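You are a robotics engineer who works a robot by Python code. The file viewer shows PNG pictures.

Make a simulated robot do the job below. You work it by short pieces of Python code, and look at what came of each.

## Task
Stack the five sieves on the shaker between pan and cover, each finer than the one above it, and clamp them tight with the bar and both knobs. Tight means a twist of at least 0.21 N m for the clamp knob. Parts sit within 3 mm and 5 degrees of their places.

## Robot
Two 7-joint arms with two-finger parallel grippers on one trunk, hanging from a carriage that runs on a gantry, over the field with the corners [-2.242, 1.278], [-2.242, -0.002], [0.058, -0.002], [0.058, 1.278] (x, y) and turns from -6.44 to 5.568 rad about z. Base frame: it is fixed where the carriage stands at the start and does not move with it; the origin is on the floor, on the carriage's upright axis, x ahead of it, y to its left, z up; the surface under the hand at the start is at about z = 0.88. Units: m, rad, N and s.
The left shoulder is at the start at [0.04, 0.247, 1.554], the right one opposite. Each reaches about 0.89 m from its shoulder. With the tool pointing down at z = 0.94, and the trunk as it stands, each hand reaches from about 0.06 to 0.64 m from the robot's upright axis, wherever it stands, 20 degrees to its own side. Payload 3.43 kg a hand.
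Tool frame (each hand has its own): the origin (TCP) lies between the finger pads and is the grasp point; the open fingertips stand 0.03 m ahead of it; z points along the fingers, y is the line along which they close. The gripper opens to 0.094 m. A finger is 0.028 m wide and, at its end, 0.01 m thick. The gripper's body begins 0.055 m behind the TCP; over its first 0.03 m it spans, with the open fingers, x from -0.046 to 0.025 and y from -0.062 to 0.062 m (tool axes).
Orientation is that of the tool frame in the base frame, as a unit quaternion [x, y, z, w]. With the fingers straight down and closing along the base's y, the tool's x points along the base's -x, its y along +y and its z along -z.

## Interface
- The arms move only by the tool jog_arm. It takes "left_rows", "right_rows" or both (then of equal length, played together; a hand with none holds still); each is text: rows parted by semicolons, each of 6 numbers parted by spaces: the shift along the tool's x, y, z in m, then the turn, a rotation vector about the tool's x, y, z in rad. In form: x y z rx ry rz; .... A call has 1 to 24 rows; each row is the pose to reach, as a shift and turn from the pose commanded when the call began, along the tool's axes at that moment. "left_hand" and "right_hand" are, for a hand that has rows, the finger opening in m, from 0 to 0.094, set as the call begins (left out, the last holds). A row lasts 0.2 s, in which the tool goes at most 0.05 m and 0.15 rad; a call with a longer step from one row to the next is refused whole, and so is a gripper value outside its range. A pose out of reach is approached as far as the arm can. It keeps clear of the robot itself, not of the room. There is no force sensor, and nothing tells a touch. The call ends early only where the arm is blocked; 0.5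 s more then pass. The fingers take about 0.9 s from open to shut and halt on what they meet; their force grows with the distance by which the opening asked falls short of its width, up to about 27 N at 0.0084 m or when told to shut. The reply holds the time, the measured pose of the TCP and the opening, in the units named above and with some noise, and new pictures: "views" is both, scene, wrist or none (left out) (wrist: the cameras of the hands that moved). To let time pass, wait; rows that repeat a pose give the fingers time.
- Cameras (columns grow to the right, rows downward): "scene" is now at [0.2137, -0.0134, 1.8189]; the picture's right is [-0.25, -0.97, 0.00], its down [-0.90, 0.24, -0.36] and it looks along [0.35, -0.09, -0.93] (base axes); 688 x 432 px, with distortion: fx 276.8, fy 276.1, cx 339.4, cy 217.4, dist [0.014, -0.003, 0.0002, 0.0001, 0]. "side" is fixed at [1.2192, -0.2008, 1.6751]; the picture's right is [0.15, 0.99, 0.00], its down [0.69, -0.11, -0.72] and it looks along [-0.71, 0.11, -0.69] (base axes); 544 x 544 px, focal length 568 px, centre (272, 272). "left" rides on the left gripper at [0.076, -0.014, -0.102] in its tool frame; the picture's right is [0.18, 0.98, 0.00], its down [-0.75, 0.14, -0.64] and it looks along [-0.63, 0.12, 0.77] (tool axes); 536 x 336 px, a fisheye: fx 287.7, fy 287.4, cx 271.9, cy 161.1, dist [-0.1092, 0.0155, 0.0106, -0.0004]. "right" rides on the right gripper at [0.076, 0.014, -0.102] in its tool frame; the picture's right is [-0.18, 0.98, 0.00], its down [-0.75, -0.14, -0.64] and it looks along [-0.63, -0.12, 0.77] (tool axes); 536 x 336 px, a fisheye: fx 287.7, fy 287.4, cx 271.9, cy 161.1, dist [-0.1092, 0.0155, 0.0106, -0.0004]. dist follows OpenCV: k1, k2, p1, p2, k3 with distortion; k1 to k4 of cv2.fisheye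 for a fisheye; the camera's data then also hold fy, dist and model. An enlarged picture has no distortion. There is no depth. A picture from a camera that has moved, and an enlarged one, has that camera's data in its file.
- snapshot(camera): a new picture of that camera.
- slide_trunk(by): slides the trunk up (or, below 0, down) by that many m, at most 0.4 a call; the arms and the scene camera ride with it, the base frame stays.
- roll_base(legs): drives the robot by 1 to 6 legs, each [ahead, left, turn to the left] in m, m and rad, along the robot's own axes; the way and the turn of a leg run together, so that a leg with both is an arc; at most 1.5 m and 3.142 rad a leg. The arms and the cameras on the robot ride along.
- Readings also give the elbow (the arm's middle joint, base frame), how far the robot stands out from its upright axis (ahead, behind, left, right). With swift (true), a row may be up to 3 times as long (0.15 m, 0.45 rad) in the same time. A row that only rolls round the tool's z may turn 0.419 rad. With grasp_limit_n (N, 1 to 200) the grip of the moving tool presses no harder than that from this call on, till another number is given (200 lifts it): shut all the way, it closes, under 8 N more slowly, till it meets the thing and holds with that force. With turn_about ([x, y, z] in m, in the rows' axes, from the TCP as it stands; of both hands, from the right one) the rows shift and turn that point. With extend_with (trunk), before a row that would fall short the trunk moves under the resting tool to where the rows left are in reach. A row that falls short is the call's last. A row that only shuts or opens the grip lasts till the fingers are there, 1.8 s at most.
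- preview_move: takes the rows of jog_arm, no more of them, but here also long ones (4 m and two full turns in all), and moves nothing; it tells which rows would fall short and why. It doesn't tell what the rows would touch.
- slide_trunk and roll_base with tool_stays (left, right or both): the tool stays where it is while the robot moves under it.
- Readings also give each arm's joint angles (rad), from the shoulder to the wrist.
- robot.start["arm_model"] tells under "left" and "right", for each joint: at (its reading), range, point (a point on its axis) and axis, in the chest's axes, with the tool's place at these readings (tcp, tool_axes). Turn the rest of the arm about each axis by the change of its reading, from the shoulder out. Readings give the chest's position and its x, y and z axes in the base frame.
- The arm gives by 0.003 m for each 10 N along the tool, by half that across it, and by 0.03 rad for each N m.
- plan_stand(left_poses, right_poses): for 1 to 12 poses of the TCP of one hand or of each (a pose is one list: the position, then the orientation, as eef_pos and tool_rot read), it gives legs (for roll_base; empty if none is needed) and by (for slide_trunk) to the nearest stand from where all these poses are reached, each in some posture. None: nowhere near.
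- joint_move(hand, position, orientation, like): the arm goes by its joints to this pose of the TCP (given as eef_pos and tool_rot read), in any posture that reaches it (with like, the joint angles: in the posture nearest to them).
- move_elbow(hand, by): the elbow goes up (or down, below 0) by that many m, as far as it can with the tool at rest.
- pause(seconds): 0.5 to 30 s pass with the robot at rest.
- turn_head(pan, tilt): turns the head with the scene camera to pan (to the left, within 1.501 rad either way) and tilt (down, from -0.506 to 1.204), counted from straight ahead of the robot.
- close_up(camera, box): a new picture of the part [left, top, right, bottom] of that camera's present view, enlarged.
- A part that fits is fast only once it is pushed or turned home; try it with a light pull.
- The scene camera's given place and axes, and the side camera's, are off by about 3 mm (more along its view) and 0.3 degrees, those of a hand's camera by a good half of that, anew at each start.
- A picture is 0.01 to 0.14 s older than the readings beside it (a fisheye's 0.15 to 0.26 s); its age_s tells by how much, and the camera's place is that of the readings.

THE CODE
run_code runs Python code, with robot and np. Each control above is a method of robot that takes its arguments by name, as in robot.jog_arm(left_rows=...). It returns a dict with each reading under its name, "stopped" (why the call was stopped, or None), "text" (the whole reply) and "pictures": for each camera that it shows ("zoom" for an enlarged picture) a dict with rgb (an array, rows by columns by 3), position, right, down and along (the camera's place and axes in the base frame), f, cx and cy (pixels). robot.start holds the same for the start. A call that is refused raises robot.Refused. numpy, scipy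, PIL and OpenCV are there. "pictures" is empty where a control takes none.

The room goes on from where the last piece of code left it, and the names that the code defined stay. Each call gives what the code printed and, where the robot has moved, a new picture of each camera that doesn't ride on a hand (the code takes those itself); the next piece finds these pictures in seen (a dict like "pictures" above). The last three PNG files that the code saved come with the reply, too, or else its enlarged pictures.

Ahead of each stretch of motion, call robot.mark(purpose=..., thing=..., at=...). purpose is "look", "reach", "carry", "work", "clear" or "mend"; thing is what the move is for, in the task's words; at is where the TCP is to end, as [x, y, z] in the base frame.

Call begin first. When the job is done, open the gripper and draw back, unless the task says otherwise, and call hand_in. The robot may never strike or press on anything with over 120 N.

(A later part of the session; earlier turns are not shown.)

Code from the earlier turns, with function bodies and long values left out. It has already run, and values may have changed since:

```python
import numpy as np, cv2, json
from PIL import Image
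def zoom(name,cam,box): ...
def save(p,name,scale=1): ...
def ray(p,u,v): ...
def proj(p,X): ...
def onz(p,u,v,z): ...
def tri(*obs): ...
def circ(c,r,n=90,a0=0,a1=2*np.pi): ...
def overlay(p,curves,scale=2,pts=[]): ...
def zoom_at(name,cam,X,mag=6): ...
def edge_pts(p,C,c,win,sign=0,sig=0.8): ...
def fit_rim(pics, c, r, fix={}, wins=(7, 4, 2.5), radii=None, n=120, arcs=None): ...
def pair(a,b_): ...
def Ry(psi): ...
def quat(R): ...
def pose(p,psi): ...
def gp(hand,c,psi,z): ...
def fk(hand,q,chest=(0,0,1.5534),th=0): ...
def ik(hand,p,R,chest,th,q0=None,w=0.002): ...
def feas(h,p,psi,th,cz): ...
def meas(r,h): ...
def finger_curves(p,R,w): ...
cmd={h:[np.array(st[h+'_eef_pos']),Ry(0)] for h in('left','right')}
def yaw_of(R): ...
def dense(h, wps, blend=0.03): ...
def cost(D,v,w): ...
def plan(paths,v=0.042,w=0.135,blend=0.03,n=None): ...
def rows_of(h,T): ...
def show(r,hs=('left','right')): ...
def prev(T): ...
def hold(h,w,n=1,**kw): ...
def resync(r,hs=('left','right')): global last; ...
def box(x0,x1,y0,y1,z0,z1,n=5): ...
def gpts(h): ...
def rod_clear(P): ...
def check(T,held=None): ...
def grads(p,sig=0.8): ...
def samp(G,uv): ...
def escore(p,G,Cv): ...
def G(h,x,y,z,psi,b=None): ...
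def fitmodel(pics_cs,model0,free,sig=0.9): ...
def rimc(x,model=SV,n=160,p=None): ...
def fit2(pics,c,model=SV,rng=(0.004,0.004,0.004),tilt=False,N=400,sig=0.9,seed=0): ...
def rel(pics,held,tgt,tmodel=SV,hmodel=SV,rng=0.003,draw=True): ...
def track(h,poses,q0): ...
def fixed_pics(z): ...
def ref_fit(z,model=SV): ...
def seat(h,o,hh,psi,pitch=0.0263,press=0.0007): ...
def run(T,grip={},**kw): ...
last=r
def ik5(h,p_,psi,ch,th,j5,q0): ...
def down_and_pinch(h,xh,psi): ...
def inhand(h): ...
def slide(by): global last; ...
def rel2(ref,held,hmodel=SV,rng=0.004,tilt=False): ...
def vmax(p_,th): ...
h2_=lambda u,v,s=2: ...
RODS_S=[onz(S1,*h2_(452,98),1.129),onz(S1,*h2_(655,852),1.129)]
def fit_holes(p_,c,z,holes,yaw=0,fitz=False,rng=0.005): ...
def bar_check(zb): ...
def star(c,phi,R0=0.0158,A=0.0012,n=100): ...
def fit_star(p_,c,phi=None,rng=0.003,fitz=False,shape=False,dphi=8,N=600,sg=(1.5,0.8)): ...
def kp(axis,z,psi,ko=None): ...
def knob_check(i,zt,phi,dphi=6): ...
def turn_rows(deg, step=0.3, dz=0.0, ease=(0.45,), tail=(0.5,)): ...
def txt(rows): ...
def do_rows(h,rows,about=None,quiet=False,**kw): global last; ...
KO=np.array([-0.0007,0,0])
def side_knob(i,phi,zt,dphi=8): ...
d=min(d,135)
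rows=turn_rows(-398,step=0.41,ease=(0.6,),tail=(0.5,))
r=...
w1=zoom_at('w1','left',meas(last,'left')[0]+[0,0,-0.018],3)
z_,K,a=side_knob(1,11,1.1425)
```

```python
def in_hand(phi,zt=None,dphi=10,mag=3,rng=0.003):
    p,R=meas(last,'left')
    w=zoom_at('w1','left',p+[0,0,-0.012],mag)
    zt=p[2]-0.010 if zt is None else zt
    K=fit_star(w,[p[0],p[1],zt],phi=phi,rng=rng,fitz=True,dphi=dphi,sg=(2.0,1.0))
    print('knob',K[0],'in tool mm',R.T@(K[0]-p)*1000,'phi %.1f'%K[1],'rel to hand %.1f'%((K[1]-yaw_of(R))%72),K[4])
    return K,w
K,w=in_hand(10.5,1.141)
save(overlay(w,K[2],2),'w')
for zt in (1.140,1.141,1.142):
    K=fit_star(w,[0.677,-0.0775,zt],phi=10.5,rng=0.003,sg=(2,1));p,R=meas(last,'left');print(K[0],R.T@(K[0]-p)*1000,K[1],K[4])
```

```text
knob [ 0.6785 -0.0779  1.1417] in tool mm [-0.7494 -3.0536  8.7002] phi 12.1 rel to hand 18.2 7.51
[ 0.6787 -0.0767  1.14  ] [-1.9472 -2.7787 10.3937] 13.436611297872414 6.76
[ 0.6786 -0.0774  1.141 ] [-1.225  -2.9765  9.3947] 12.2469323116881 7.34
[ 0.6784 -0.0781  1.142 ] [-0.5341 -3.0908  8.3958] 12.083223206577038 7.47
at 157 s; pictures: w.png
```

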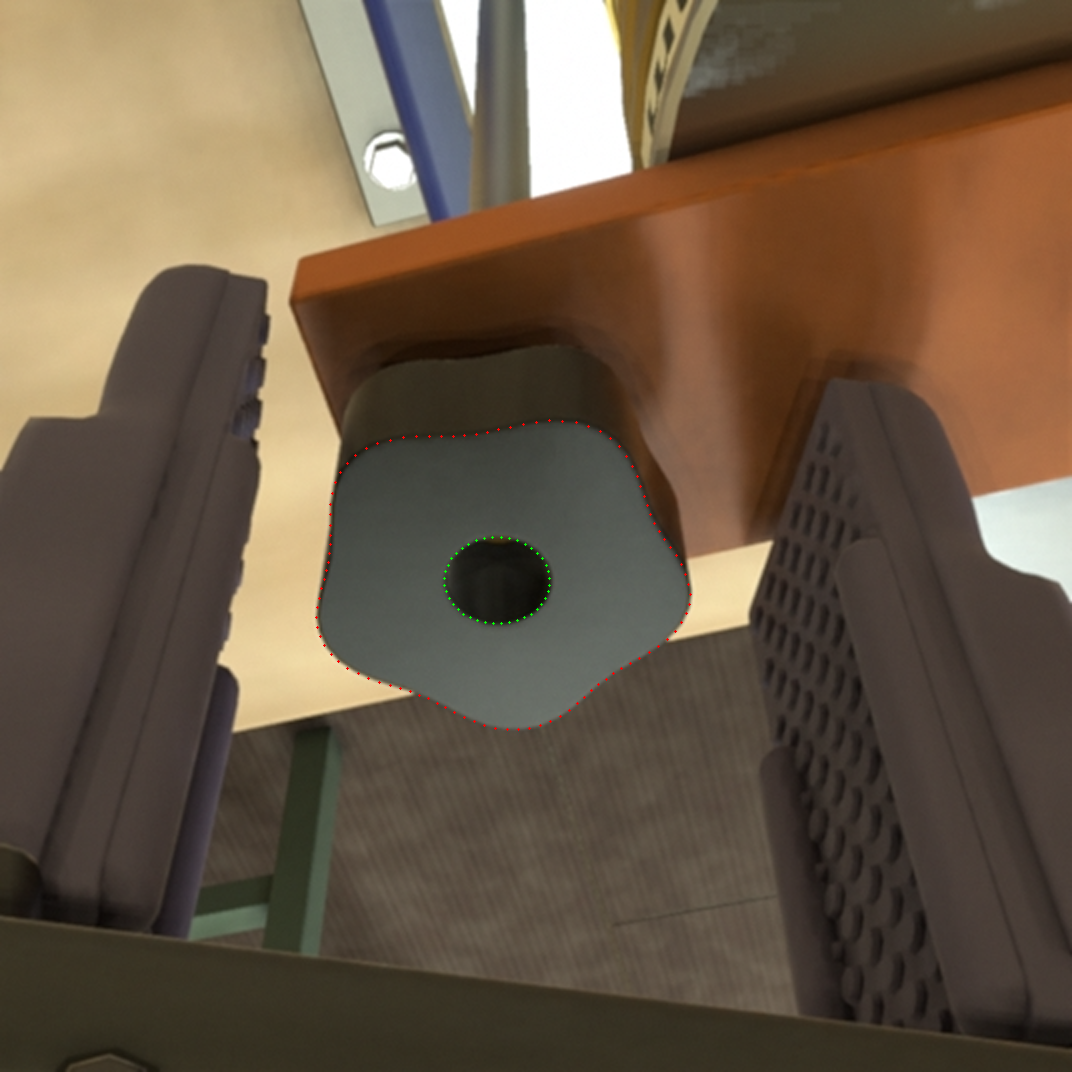

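```python
p,R=cmd['left'];d=R.T@np.array([0.0019,-0.0010,0.0012])
r=do_rows('left',[[*d,0,0,0]],left_hand=0.0)
print(r['left_gripper_width'])
if r['left_gripper_width']>0.034: r=do_rows('left',[[0,0,0,0,0,0]],left_hand=0.0)
K,w=in_hand(12,1.1417)
rows=turn_rows(246,step=0.36)
r=do_rows('left',rows,about=KO)
K,w=in_hand(12-246,1.141)
z_,K2,a=side_knob(1,K[1],1.1418)
save(overlay(w,K[2],2),'w',0.7);save(overlay(a,K2[2],2),'a',0.8)
```

```text
left [ 0.6784 -0.0773  1.1504] yaw 65.9 z [-0.0017 -0.0011 -1.    ] err [ 0.6997  0.3661 -1.6   ] w 0.032 elbow [0.4522, 0.126, 1.4183] q [0.855, 0.106, -0.328, 0.658, -1.286, -1.241, 2.972]
t 158.0 chest [0.0534, 0.0016, 1.6212] [0.0529, 0.0019, -0.413] stopped None
0.032
knob [ 0.6778 -0.0779  1.141 ] in tool mm [0.7964 0.3116 9.4115] phi 10.3 rel to hand 16.4 6.0
left [ 0.6773 -0.077   1.1506] yaw 179.7 z [-0.002 -0.002 -1.   ] err [-1.385   0.0266 -1.4   ] w 0.032 elbow [0.4859, 0.1274, 1.4809] q [1.094, 0.197, -1.11, 0.599, -1.344, -0.536, -0.935]
t 161.0 chest [0.0535, 0.0013, 1.6216] [0.0529, 0.0019, -0.413] stopped None
knob [ 0.6784 -0.0795  1.1392] in tool mm [ 1.1222  2.4362 11.4217] phi -236.6 rel to hand 15.7 4.3
if on axis: top 1.1418 y off 0.1 phi -233.8 5.24
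at 161 s; pictures: scene, side, w.png, a.png
```

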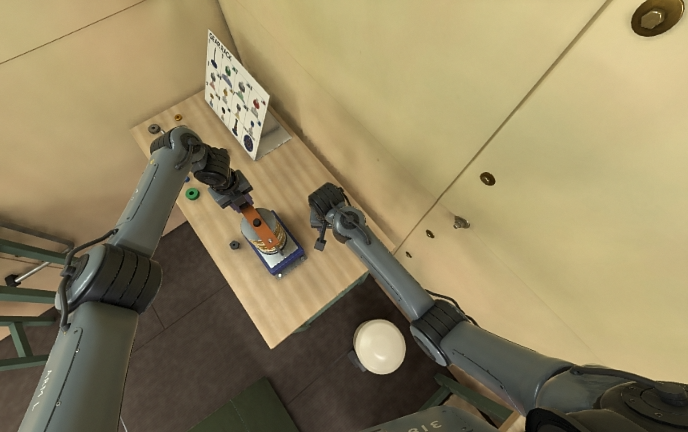

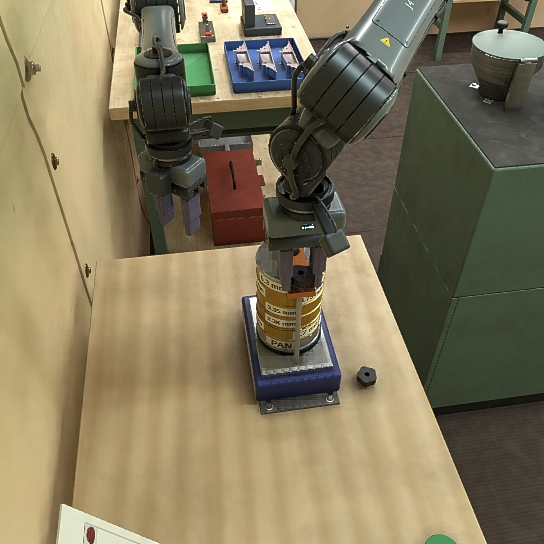

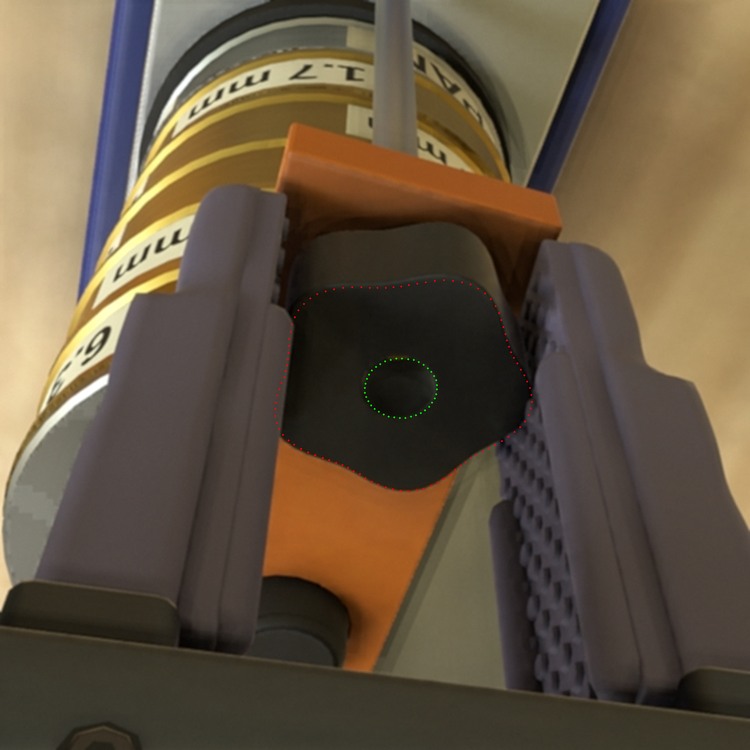

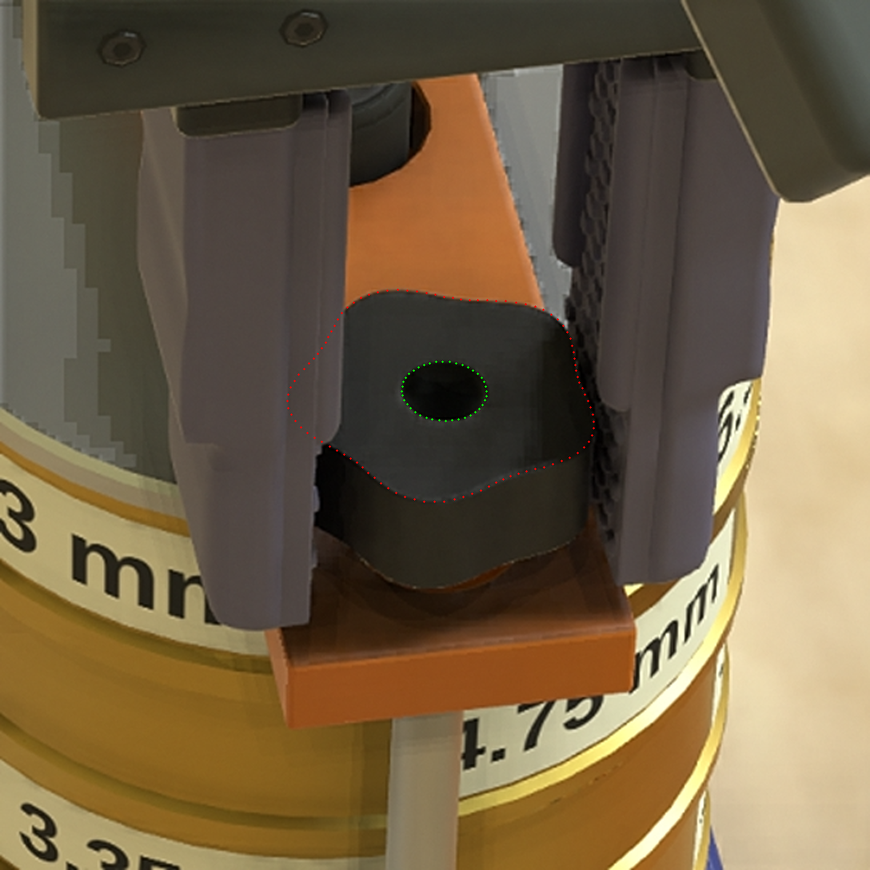

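```python
rows=turn_rows(150,step=0.34)
r=do_rows('left',rows,about=KO)
K,w=in_hand(-234-150,1.1405,dphi=30)
z_,K2,a=side_knob(1,K[1],1.1412)
save(overlay(w,K[2],2),'w',0.7);save(overlay(a,K2[2],2),'a',0.8)
```

```text
left [ 0.6777 -0.0769  1.1502] yaw 29.7 z [ 0.0024 -0.0014 -1.    ] err [ 0.3212  0.4766 -1.8   ] w 0.032 elbow [0.5069, 0.1109, 1.5493] q [1.4, 0.19, -2.096, 0.829, -1.031, 0.23, -3.035]
t 163.1 chest [0.0537, 0.0004, 1.6236] [0.0529, 0.0019, -0.413] stopped None
knob [ 0.6768 -0.0779  1.1406] in tool mm [ 1.2679 -0.4322  9.564 ] phi -385.7 rel to hand 16.6 5.36
if on axis: top 1.1411 y off 0.3 phi -384.9 3.24
at 163 s; pictures: scene, side, w.png, a.png
```

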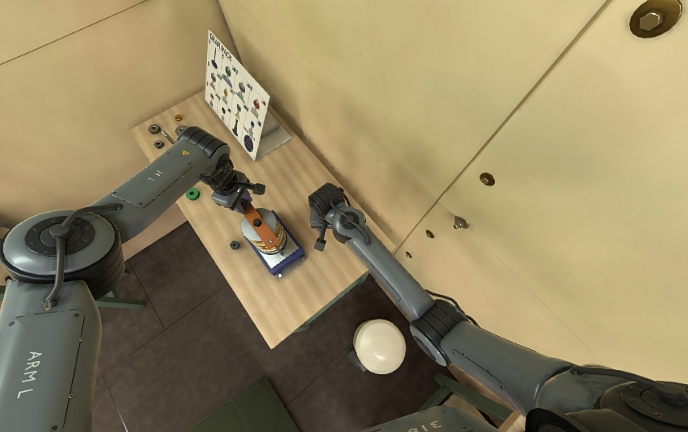

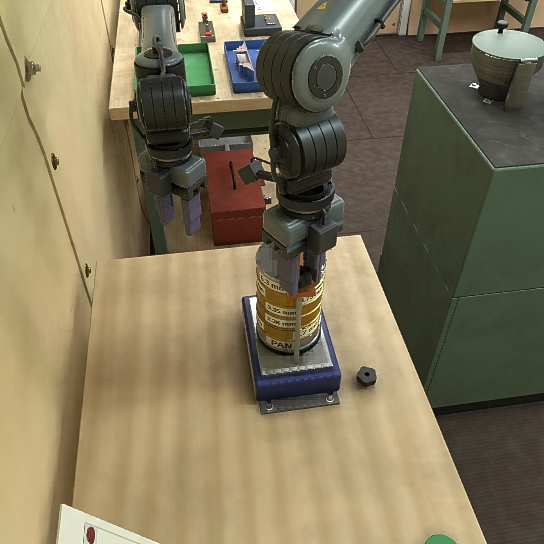

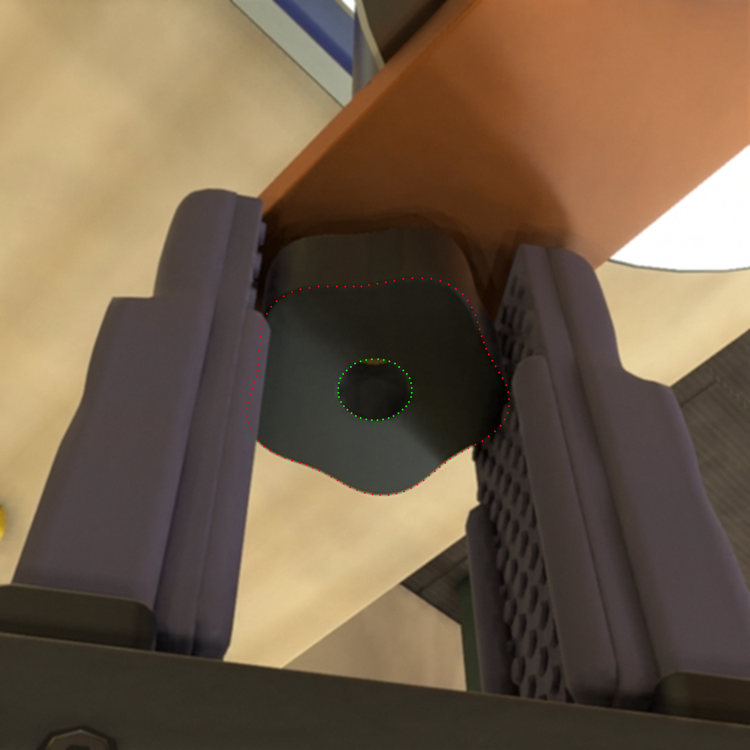

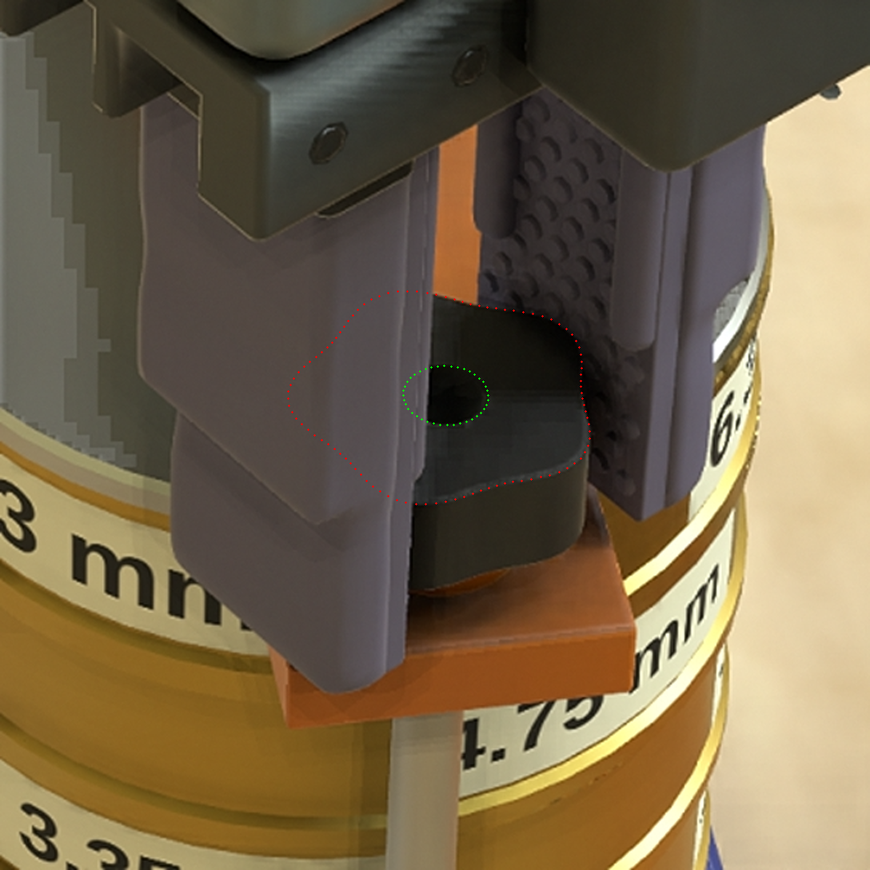

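```python
print(cmd['left'][0])
bar0=zoom_at('t1','side',[.6125,-.078,1.125],5)
r=do_rows('left',[[0,0,0,0,0,0]],left_hand=0.048,quiet=True)
assert r['left_gripper_width']>0.043
r=do_rows('left',turn_rows(-398,step=0.41,ease=(0.6,),tail=(0.5,)))
K,w=in_hand(-25,1.1406)
```

```text
[ 0.6774 -0.0774  1.152 ]
left [ 0.678  -0.0767  1.1528] yaw 68.1 z [-0.0028  0.0005 -1.    ] err [0.6212 0.6766 0.8   ] w 0.0477 elbow [0.4508, 0.1229, 1.4202] q [0.845, 0.101, -0.298, 0.668, -1.279, -1.267, 2.993]
t 168.0 chest [0.0527, 0.001, 1.6219] [0.0529, 0.0019, -0.413] stopped None
knob [ 0.6772 -0.0767  1.1397] in tool mm [ 0.2586  0.6664 13.1015] phi -23.9 rel to hand 52.0 8.09
at 168 s; pictures: scene, side, 528_zoom.png, 534_zoom.png
```

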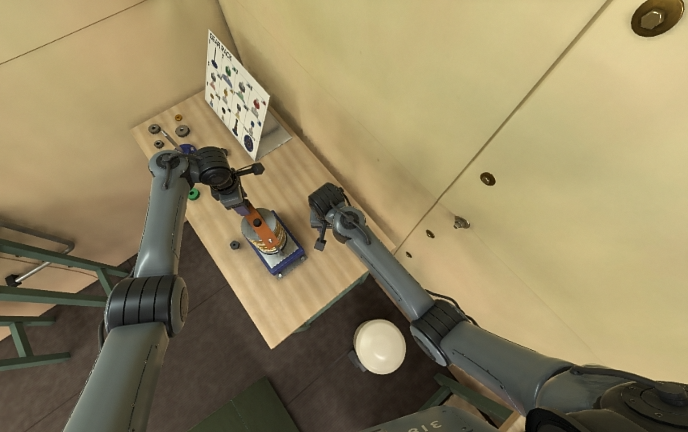

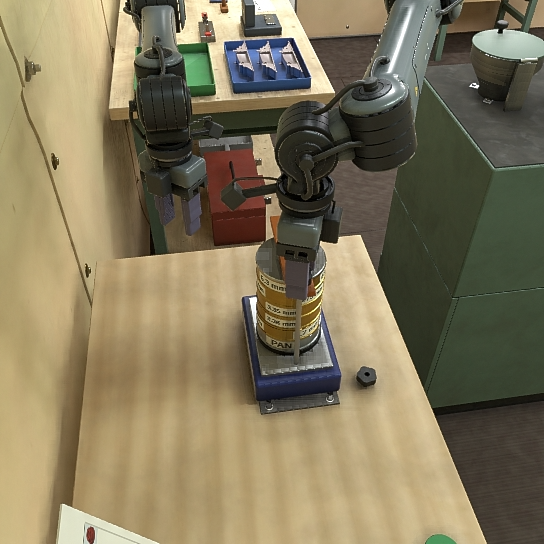

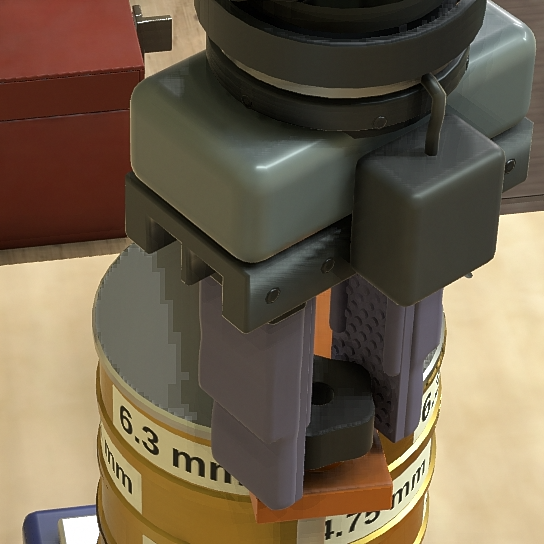

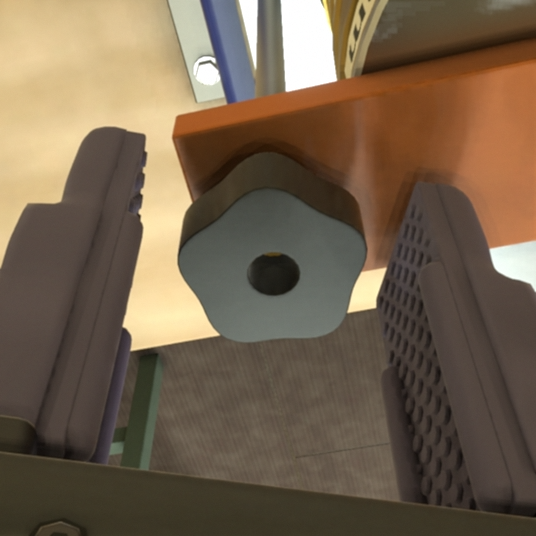

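```python
r=do_rows('left',[[0,0,0,0,0,0]],left_hand=0.0,quiet=True)
assert r['left_gripper_width']<0.034
def rel_phase(rel,dphi=36):
    p,R=meas(last,'left');y=yaw_of(R)
    K,w=in_hand(y+rel,p[2]-0.012,dphi=dphi)
    return (K[1]-y),K,w
rel0,K,w=rel_phase(52,8)
tot=731;log=[]
def stroke(deg,step=0.33):
    global tot
    r=do_rows('left',turn_rows(deg,step=step),quiet=True);tot+=deg
    p,R=meas(r,'left');ye=(yaw_of(R)-yaw_of(cmd['left'][1])+180)%360-180
    rel,K,w=rel_phase(rel0)
    slip=(rel-rel0+36)%72-36
    print('tot',tot,'yaw %.1f lag %.2f'%(yaw_of(R),ye),'err',(p-cmd['left'][0])*1000,'w',r['left_gripper_width'],'slip %.1f'%slip,'j',r['left_joint angles'],r['stopped'])
    return slip,K,w
s,K,w=stroke(130)
save(overlay(w,K[2],2),'w',0.7);save(zoom_at('t1','side',[RODS_S[1][0],-.078,1.135],8),'a',1.5)
```

```text
knob [ 0.6775 -0.0776  1.1396] in tool mm [ 0.8065 -0.0147 12.8778] phi 118.9 rel to hand 50.9 6.05
knob [ 0.6798 -0.0781  1.1391] in tool mm [-0.3356  0.9362 13.3415] phi -11.4 rel to hand 50.6 5.34
tot 861 yaw -62.0 lag -0.01 err [ 1.4212 -0.9234  0.4   ] w 0.0318 slip -0.3 j [0.96, 0.157, -0.648, 0.6, -1.347, -0.953, 0.927] None
at 171 s; pictures: scene, side, w.png, a.png
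```

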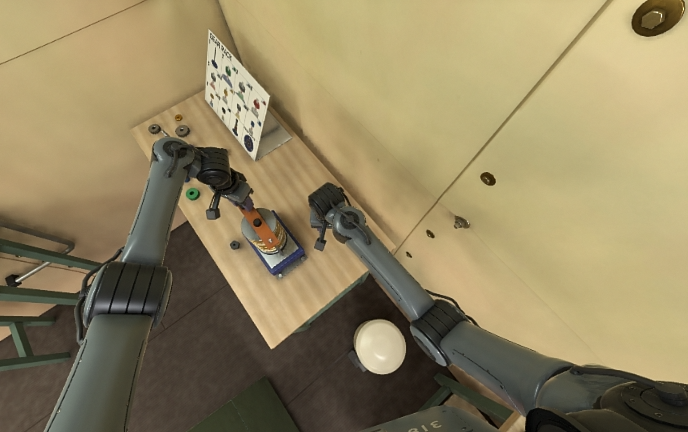

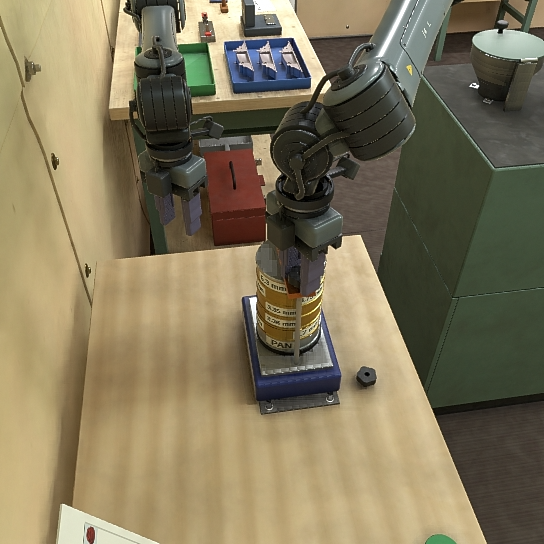

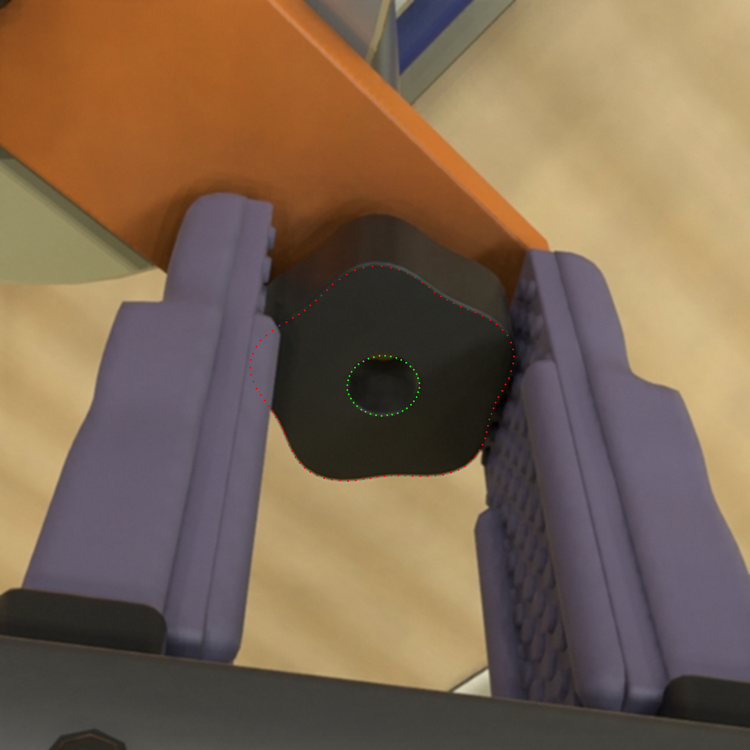

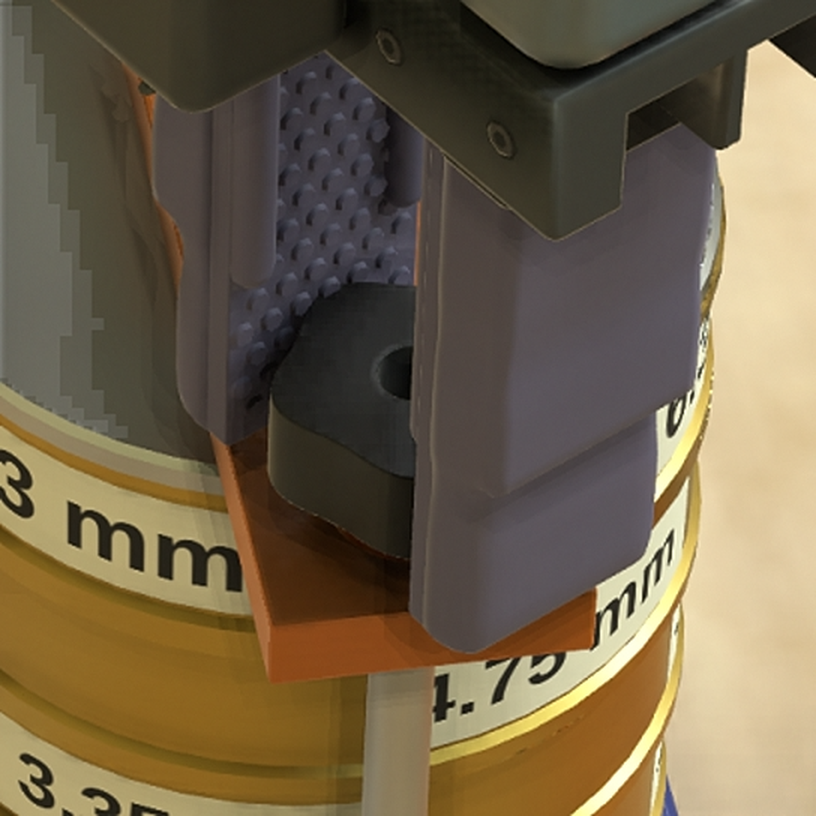

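```python
ims=[]
for k in range(2):
    s,K,w=stroke(59)
    a=zoom_at('t1','side',[RODS_S[1][0],-.078,1.135],8);ims.append(np.hstack([a['rgb'],np.array(Image.fromarray(overlay(w,K[2],2)).resize((544,544)))]))
    if abs(s)>3: break
save(np.vstack(ims),'a',1.3)
z_,K2,a=side_knob(1,K[1],1.1405)
```

```text
knob [ 0.6805 -0.0769  1.1399] in tool mm [ 2.0841  0.7982 12.2594] phi -70.2 rel to hand 51.0 4.89
tot 920 yaw -121.2 lag -0.18 err [ 1.3212 -0.9234  0.2   ] w 0.0318 slip 0.1 j [1.026, 0.182, -0.874, 0.595, -1.356, -0.749, -0.003] None
knob [ 0.6793 -0.078   1.1406] in tool mm [ 0.7134 -0.1384 11.4453] phi 230.4 rel to hand 50.6 4.44
tot 979 yaw 179.8 lag -0.23 err [ 1.2212 -0.7234 -0.    ] w 0.0318 slip -0.3 j [1.087, 0.201, -1.098, 0.611, -1.346, -0.552, -0.935] None
if on axis: top 1.1404 y off 0.1 phi 231.2 5.41
at 173 s; pictures: scene, side, a.png
```

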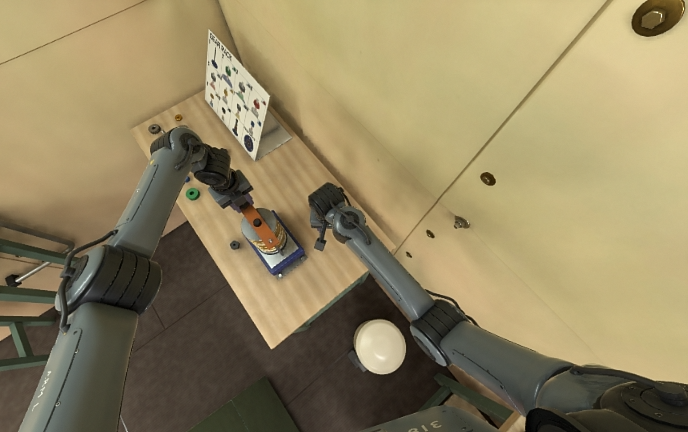

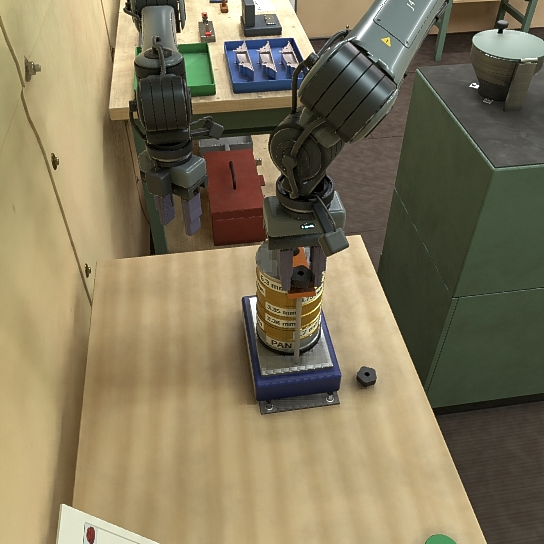

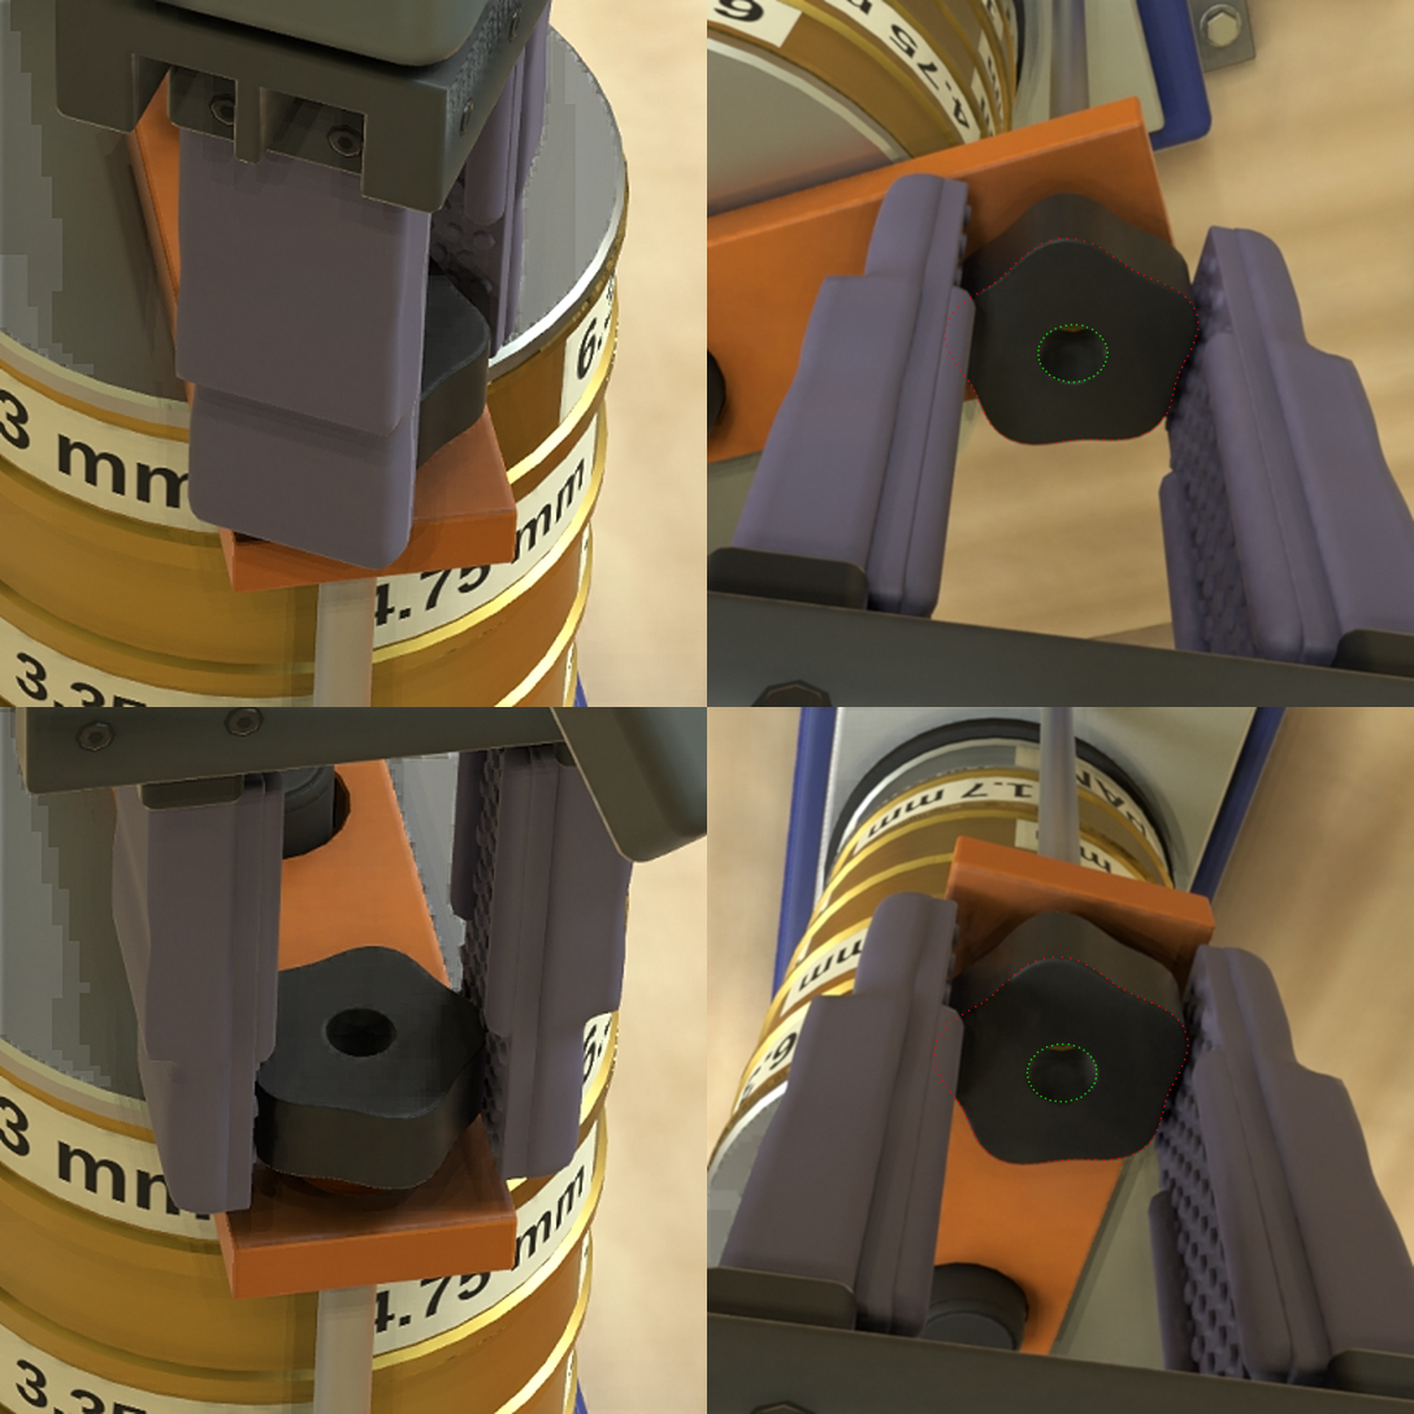

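```python
ims=[]
def bar_edge(a):
    # row of the bar's lower end edge near its left corner and right corner in the side zoom
    g=a['rgb'].astype(float);q=g[:,:,0]/(g[:,:,1]+1);out=[]
    for x0,x1,y0,y1 in((186,215,435,475),(300,385,420,465)):
        ys=[]
        for x in range(x0,x1,3):
            d=-np.gradient(q[y0:y1,x-1:x+2].mean(1));i=np.argmax(d);i=min(max(i,2),len(d)-3);ww=np.clip(d[i-2:i+3],0,None);ys.append(y0+(ww*np.arange(i-2,i+3)).sum()/(ww.sum()+1e-9)+0.1*(x-x0))
        out.append(round(float(np.median(ys)),2))
    return out
print(bar_edge(a))
for k in range(3):
    s,K,w=stroke(50)
    a=zoom_at('t1','side',[RODS_S[1][0],-.078,1.135],8);ims.append(np.hstack([a['rgb'],np.array(Image.fromarray(overlay(w,K[2],2)).resize((544,544)))]))
    be=bar_edge(a);print(be)
    if abs(s)>3: break
save(np.vstack(ims),'a',1.0)
```

```text
[454.76, 442.18]
knob [ 0.678  -0.0791  1.1398] in tool mm [ 1.2246  1.0696 11.0488] phi 181.1 rel to hand 51.3 5.75
tot 1029 yaw 129.8 lag -0.16 err [ 0.6212 -0.1234 -1.2   ] w 0.0318 slip 0.4 j [1.145, 0.209, -1.292, 0.63, -1.321, -0.382, -1.723] None
[454.68, 442.06]
knob [ 0.6768 -0.0774  1.1393] in tool mm [ 0.0917  1.27   11.4274] phi 130.5 rel to hand 50.4 5.89
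tot 1079 yaw 80.0 lag 0.02 err [ 0.7212 -0.1234 -1.3   ] w 0.0318 slip -0.5 j [1.206, 0.213, -1.497, 0.663, -1.281, -0.209, -2.499] None
[454.66, 442.07]
knob [ 0.678  -0.0778  1.1395] in tool mm [ 0.2793 -0.0973 11.0195] phi 80.8 rel to hand 50.8 5.23
tot 1129 yaw 30.0 lag 0.02 err [ 0.8212 -0.1234 -1.5   ] w 0.0318 slip -0.1 j [1.4, 0.183, -2.105, 0.817, -1.028, 0.244, -3.032] None
[454.75, 442.17]
at 178 s; pictures: scene, side, a.png
```

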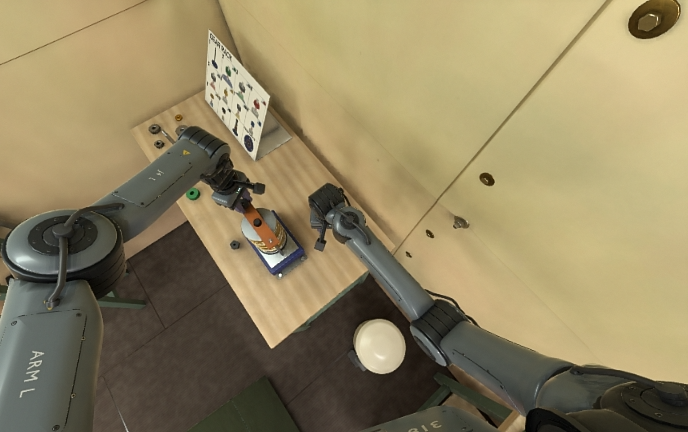

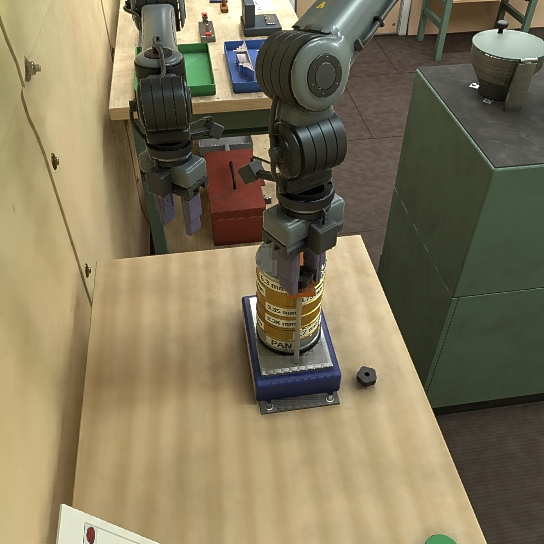

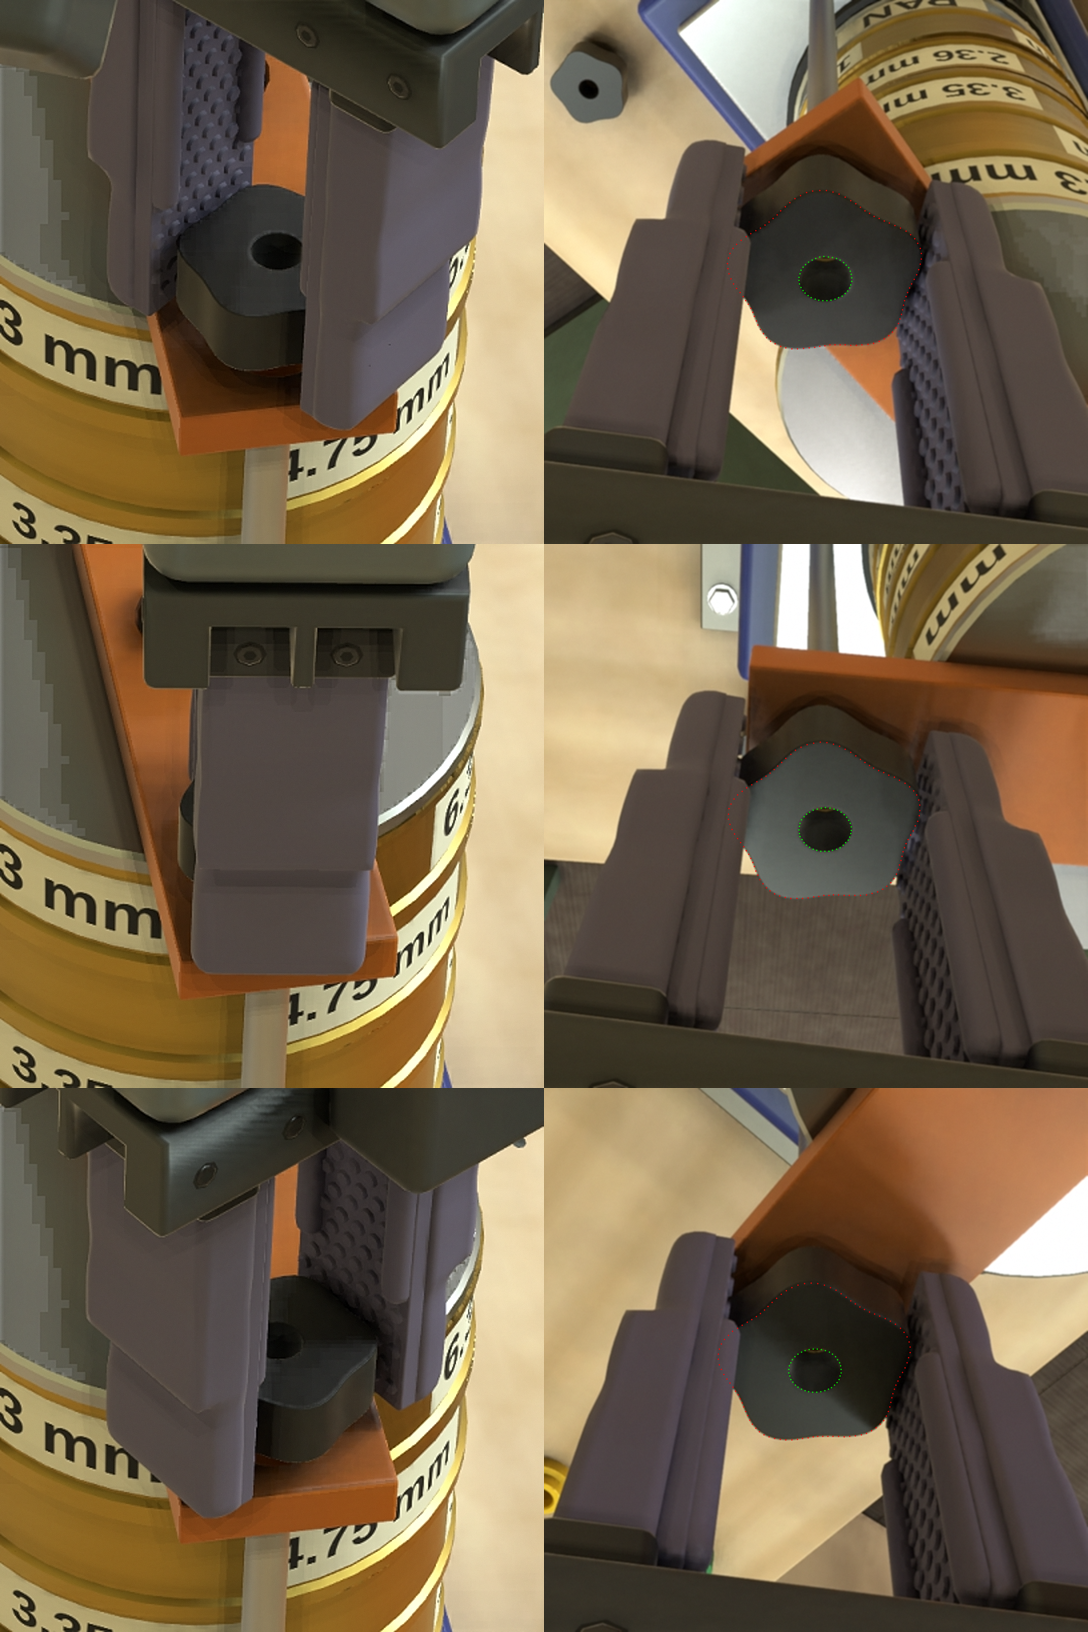

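```python
def rewind(deg=398,w=0.048,dz=0.0):
    global rel0
    r=do_rows('left',[[0,0,0,0,0,0]],left_hand=w,quiet=True)
    assert r['left_gripper_width']>w-0.005
    y0=yaw_of(cmd['left'][1])
    r=do_rows('left',turn_rows(-deg,step=0.41,ease=(0.6,),tail=(0.5,),dz=dz),quiet=True)
    assert not r['stopped'] and abs((yaw_of(meas(r,'left')[1])-y0-deg+180)%360-180)<3
    rel,K,w_=rel_phase(rel0-deg,10)
    p,R=meas(r,'left');o=R.T@(K[0]-p)
    assert np.hypot(*o[:2])<0.004,o
    r=do_rows('left',[[0,0,0,0,0,0]],left_hand=0.0,quiet=True)
    assert r['left_gripper_width']<0.034
    rel0,K,w_=rel_phase(rel,8)
rewind()
ims=[]
for d in (68,):
    s,K,w=stroke(d)
    a=zoom_at('t1','side',[RODS_S[1][0],-.078,1.135],8)
    be=bar_edge(a);print(be)
z_,K2,a=side_knob(1,K[1],1.1396)
save(overlay(a,K2[2],2),'a',1.0)
```

```text
knob [ 0.6766 -0.0784  1.1394] in tool mm [ 0.9958  0.1717 13.127 ] phi -272.5 rel to hand 19.4 8.17
knob [ 0.6763 -0.0773  1.1399] in tool mm [ 0.3756  1.487  12.3023] phi -279.3 rel to hand 12.3 6.21
knob [ 0.6784 -0.0772  1.1384] in tool mm [-0.9797 -0.2018 13.538 ] phi -347.6 rel to hand 12.7 4.96
tot 1197 yaw -0.2 lag -0.23 err [ 0.1212  0.3766 -0.1   ] w 0.0318 slip 0.3 j [0.883, 0.124, -0.408, 0.641, -1.318, -1.169, 1.881] None
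[454.69, 442.16]
if on axis: top 1.1396 y off 0.2 phi -346.8 4.96
at 185 s; pictures: scene, side, a.png
```

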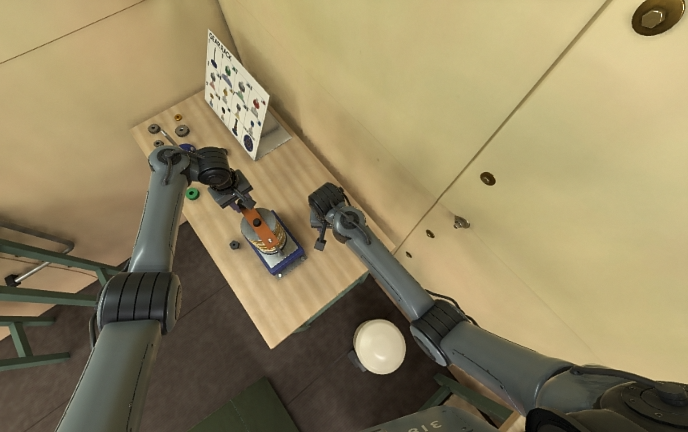

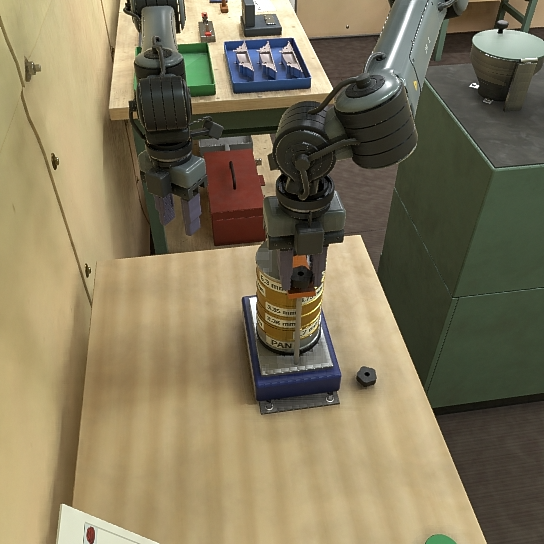

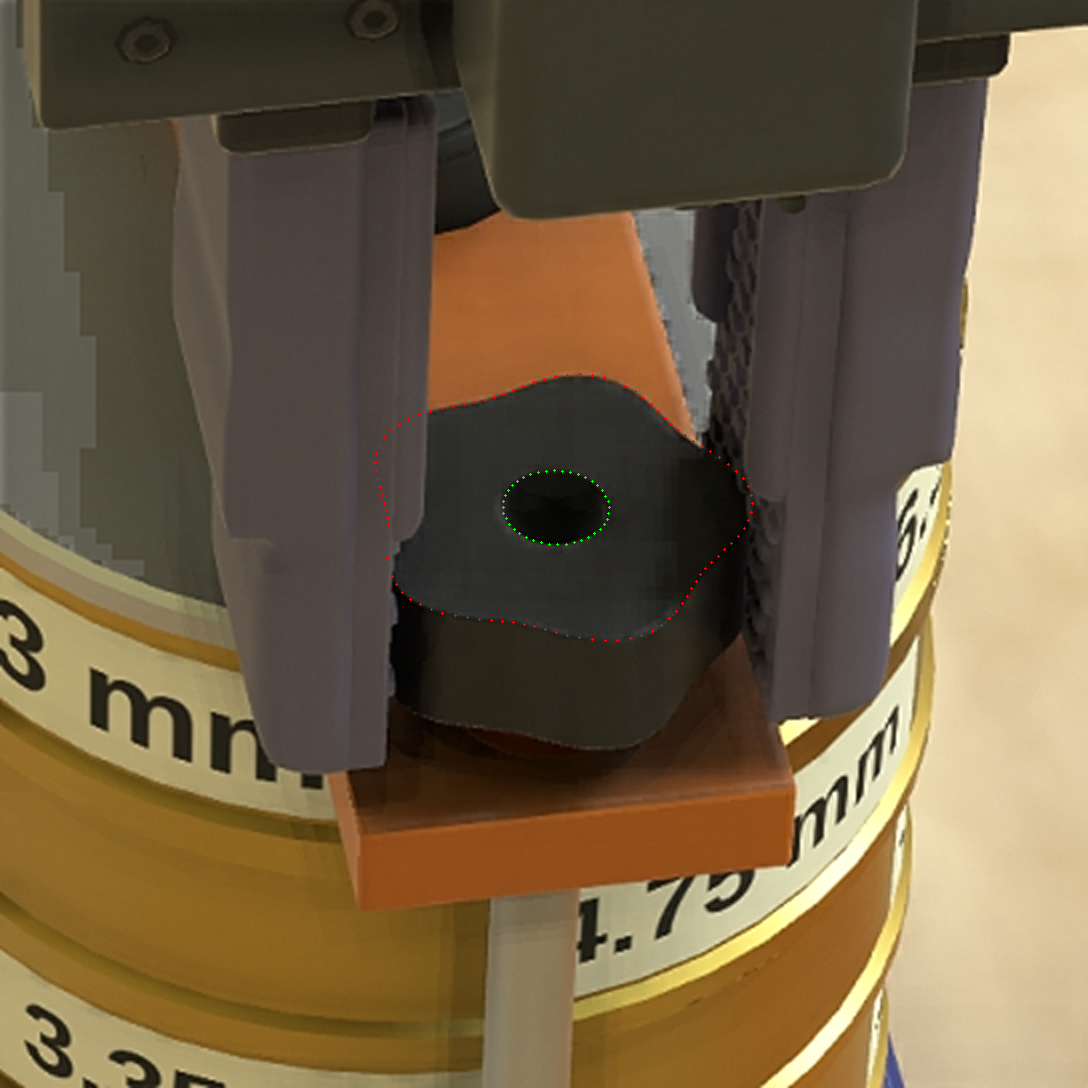

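```python
ims=[]
for d in (180,50,50,50):
    s,K,w=stroke(d,step=0.36)
    a=zoom_at('t1','side',[RODS_S[1][0],-.078,1.135],8);ims.append(np.hstack([a['rgb'],np.array(Image.fromarray(overlay(w,K[2],2)).resize((544,544)))]))
    be=bar_edge(a);print(be)
    if d==180: side_knob(1,K[1],1.139)
    if abs(s)>3 or be[0]>455.3: break
save(np.vstack(ims[-3:]),'a',1.0)
```

```text
knob [ 0.6796 -0.079   1.1391] in tool mm [ 0.2354  2.4093 12.0153] phi -527.6 rel to hand 12.4 4.25
tot 1377 yaw -180.0 lag 0.00 err [ 1.9212  0.7766 -0.9   ] w 0.0318 slip 0.1 j [1.093, 0.201, -1.11, 0.607, -1.344, -0.543, -0.929] None
[455.32, 442.63]
if on axis: top 1.1390 y off 0.2 phi -527.2 4.96
at 188 s; pictures: scene, side, a.png
```

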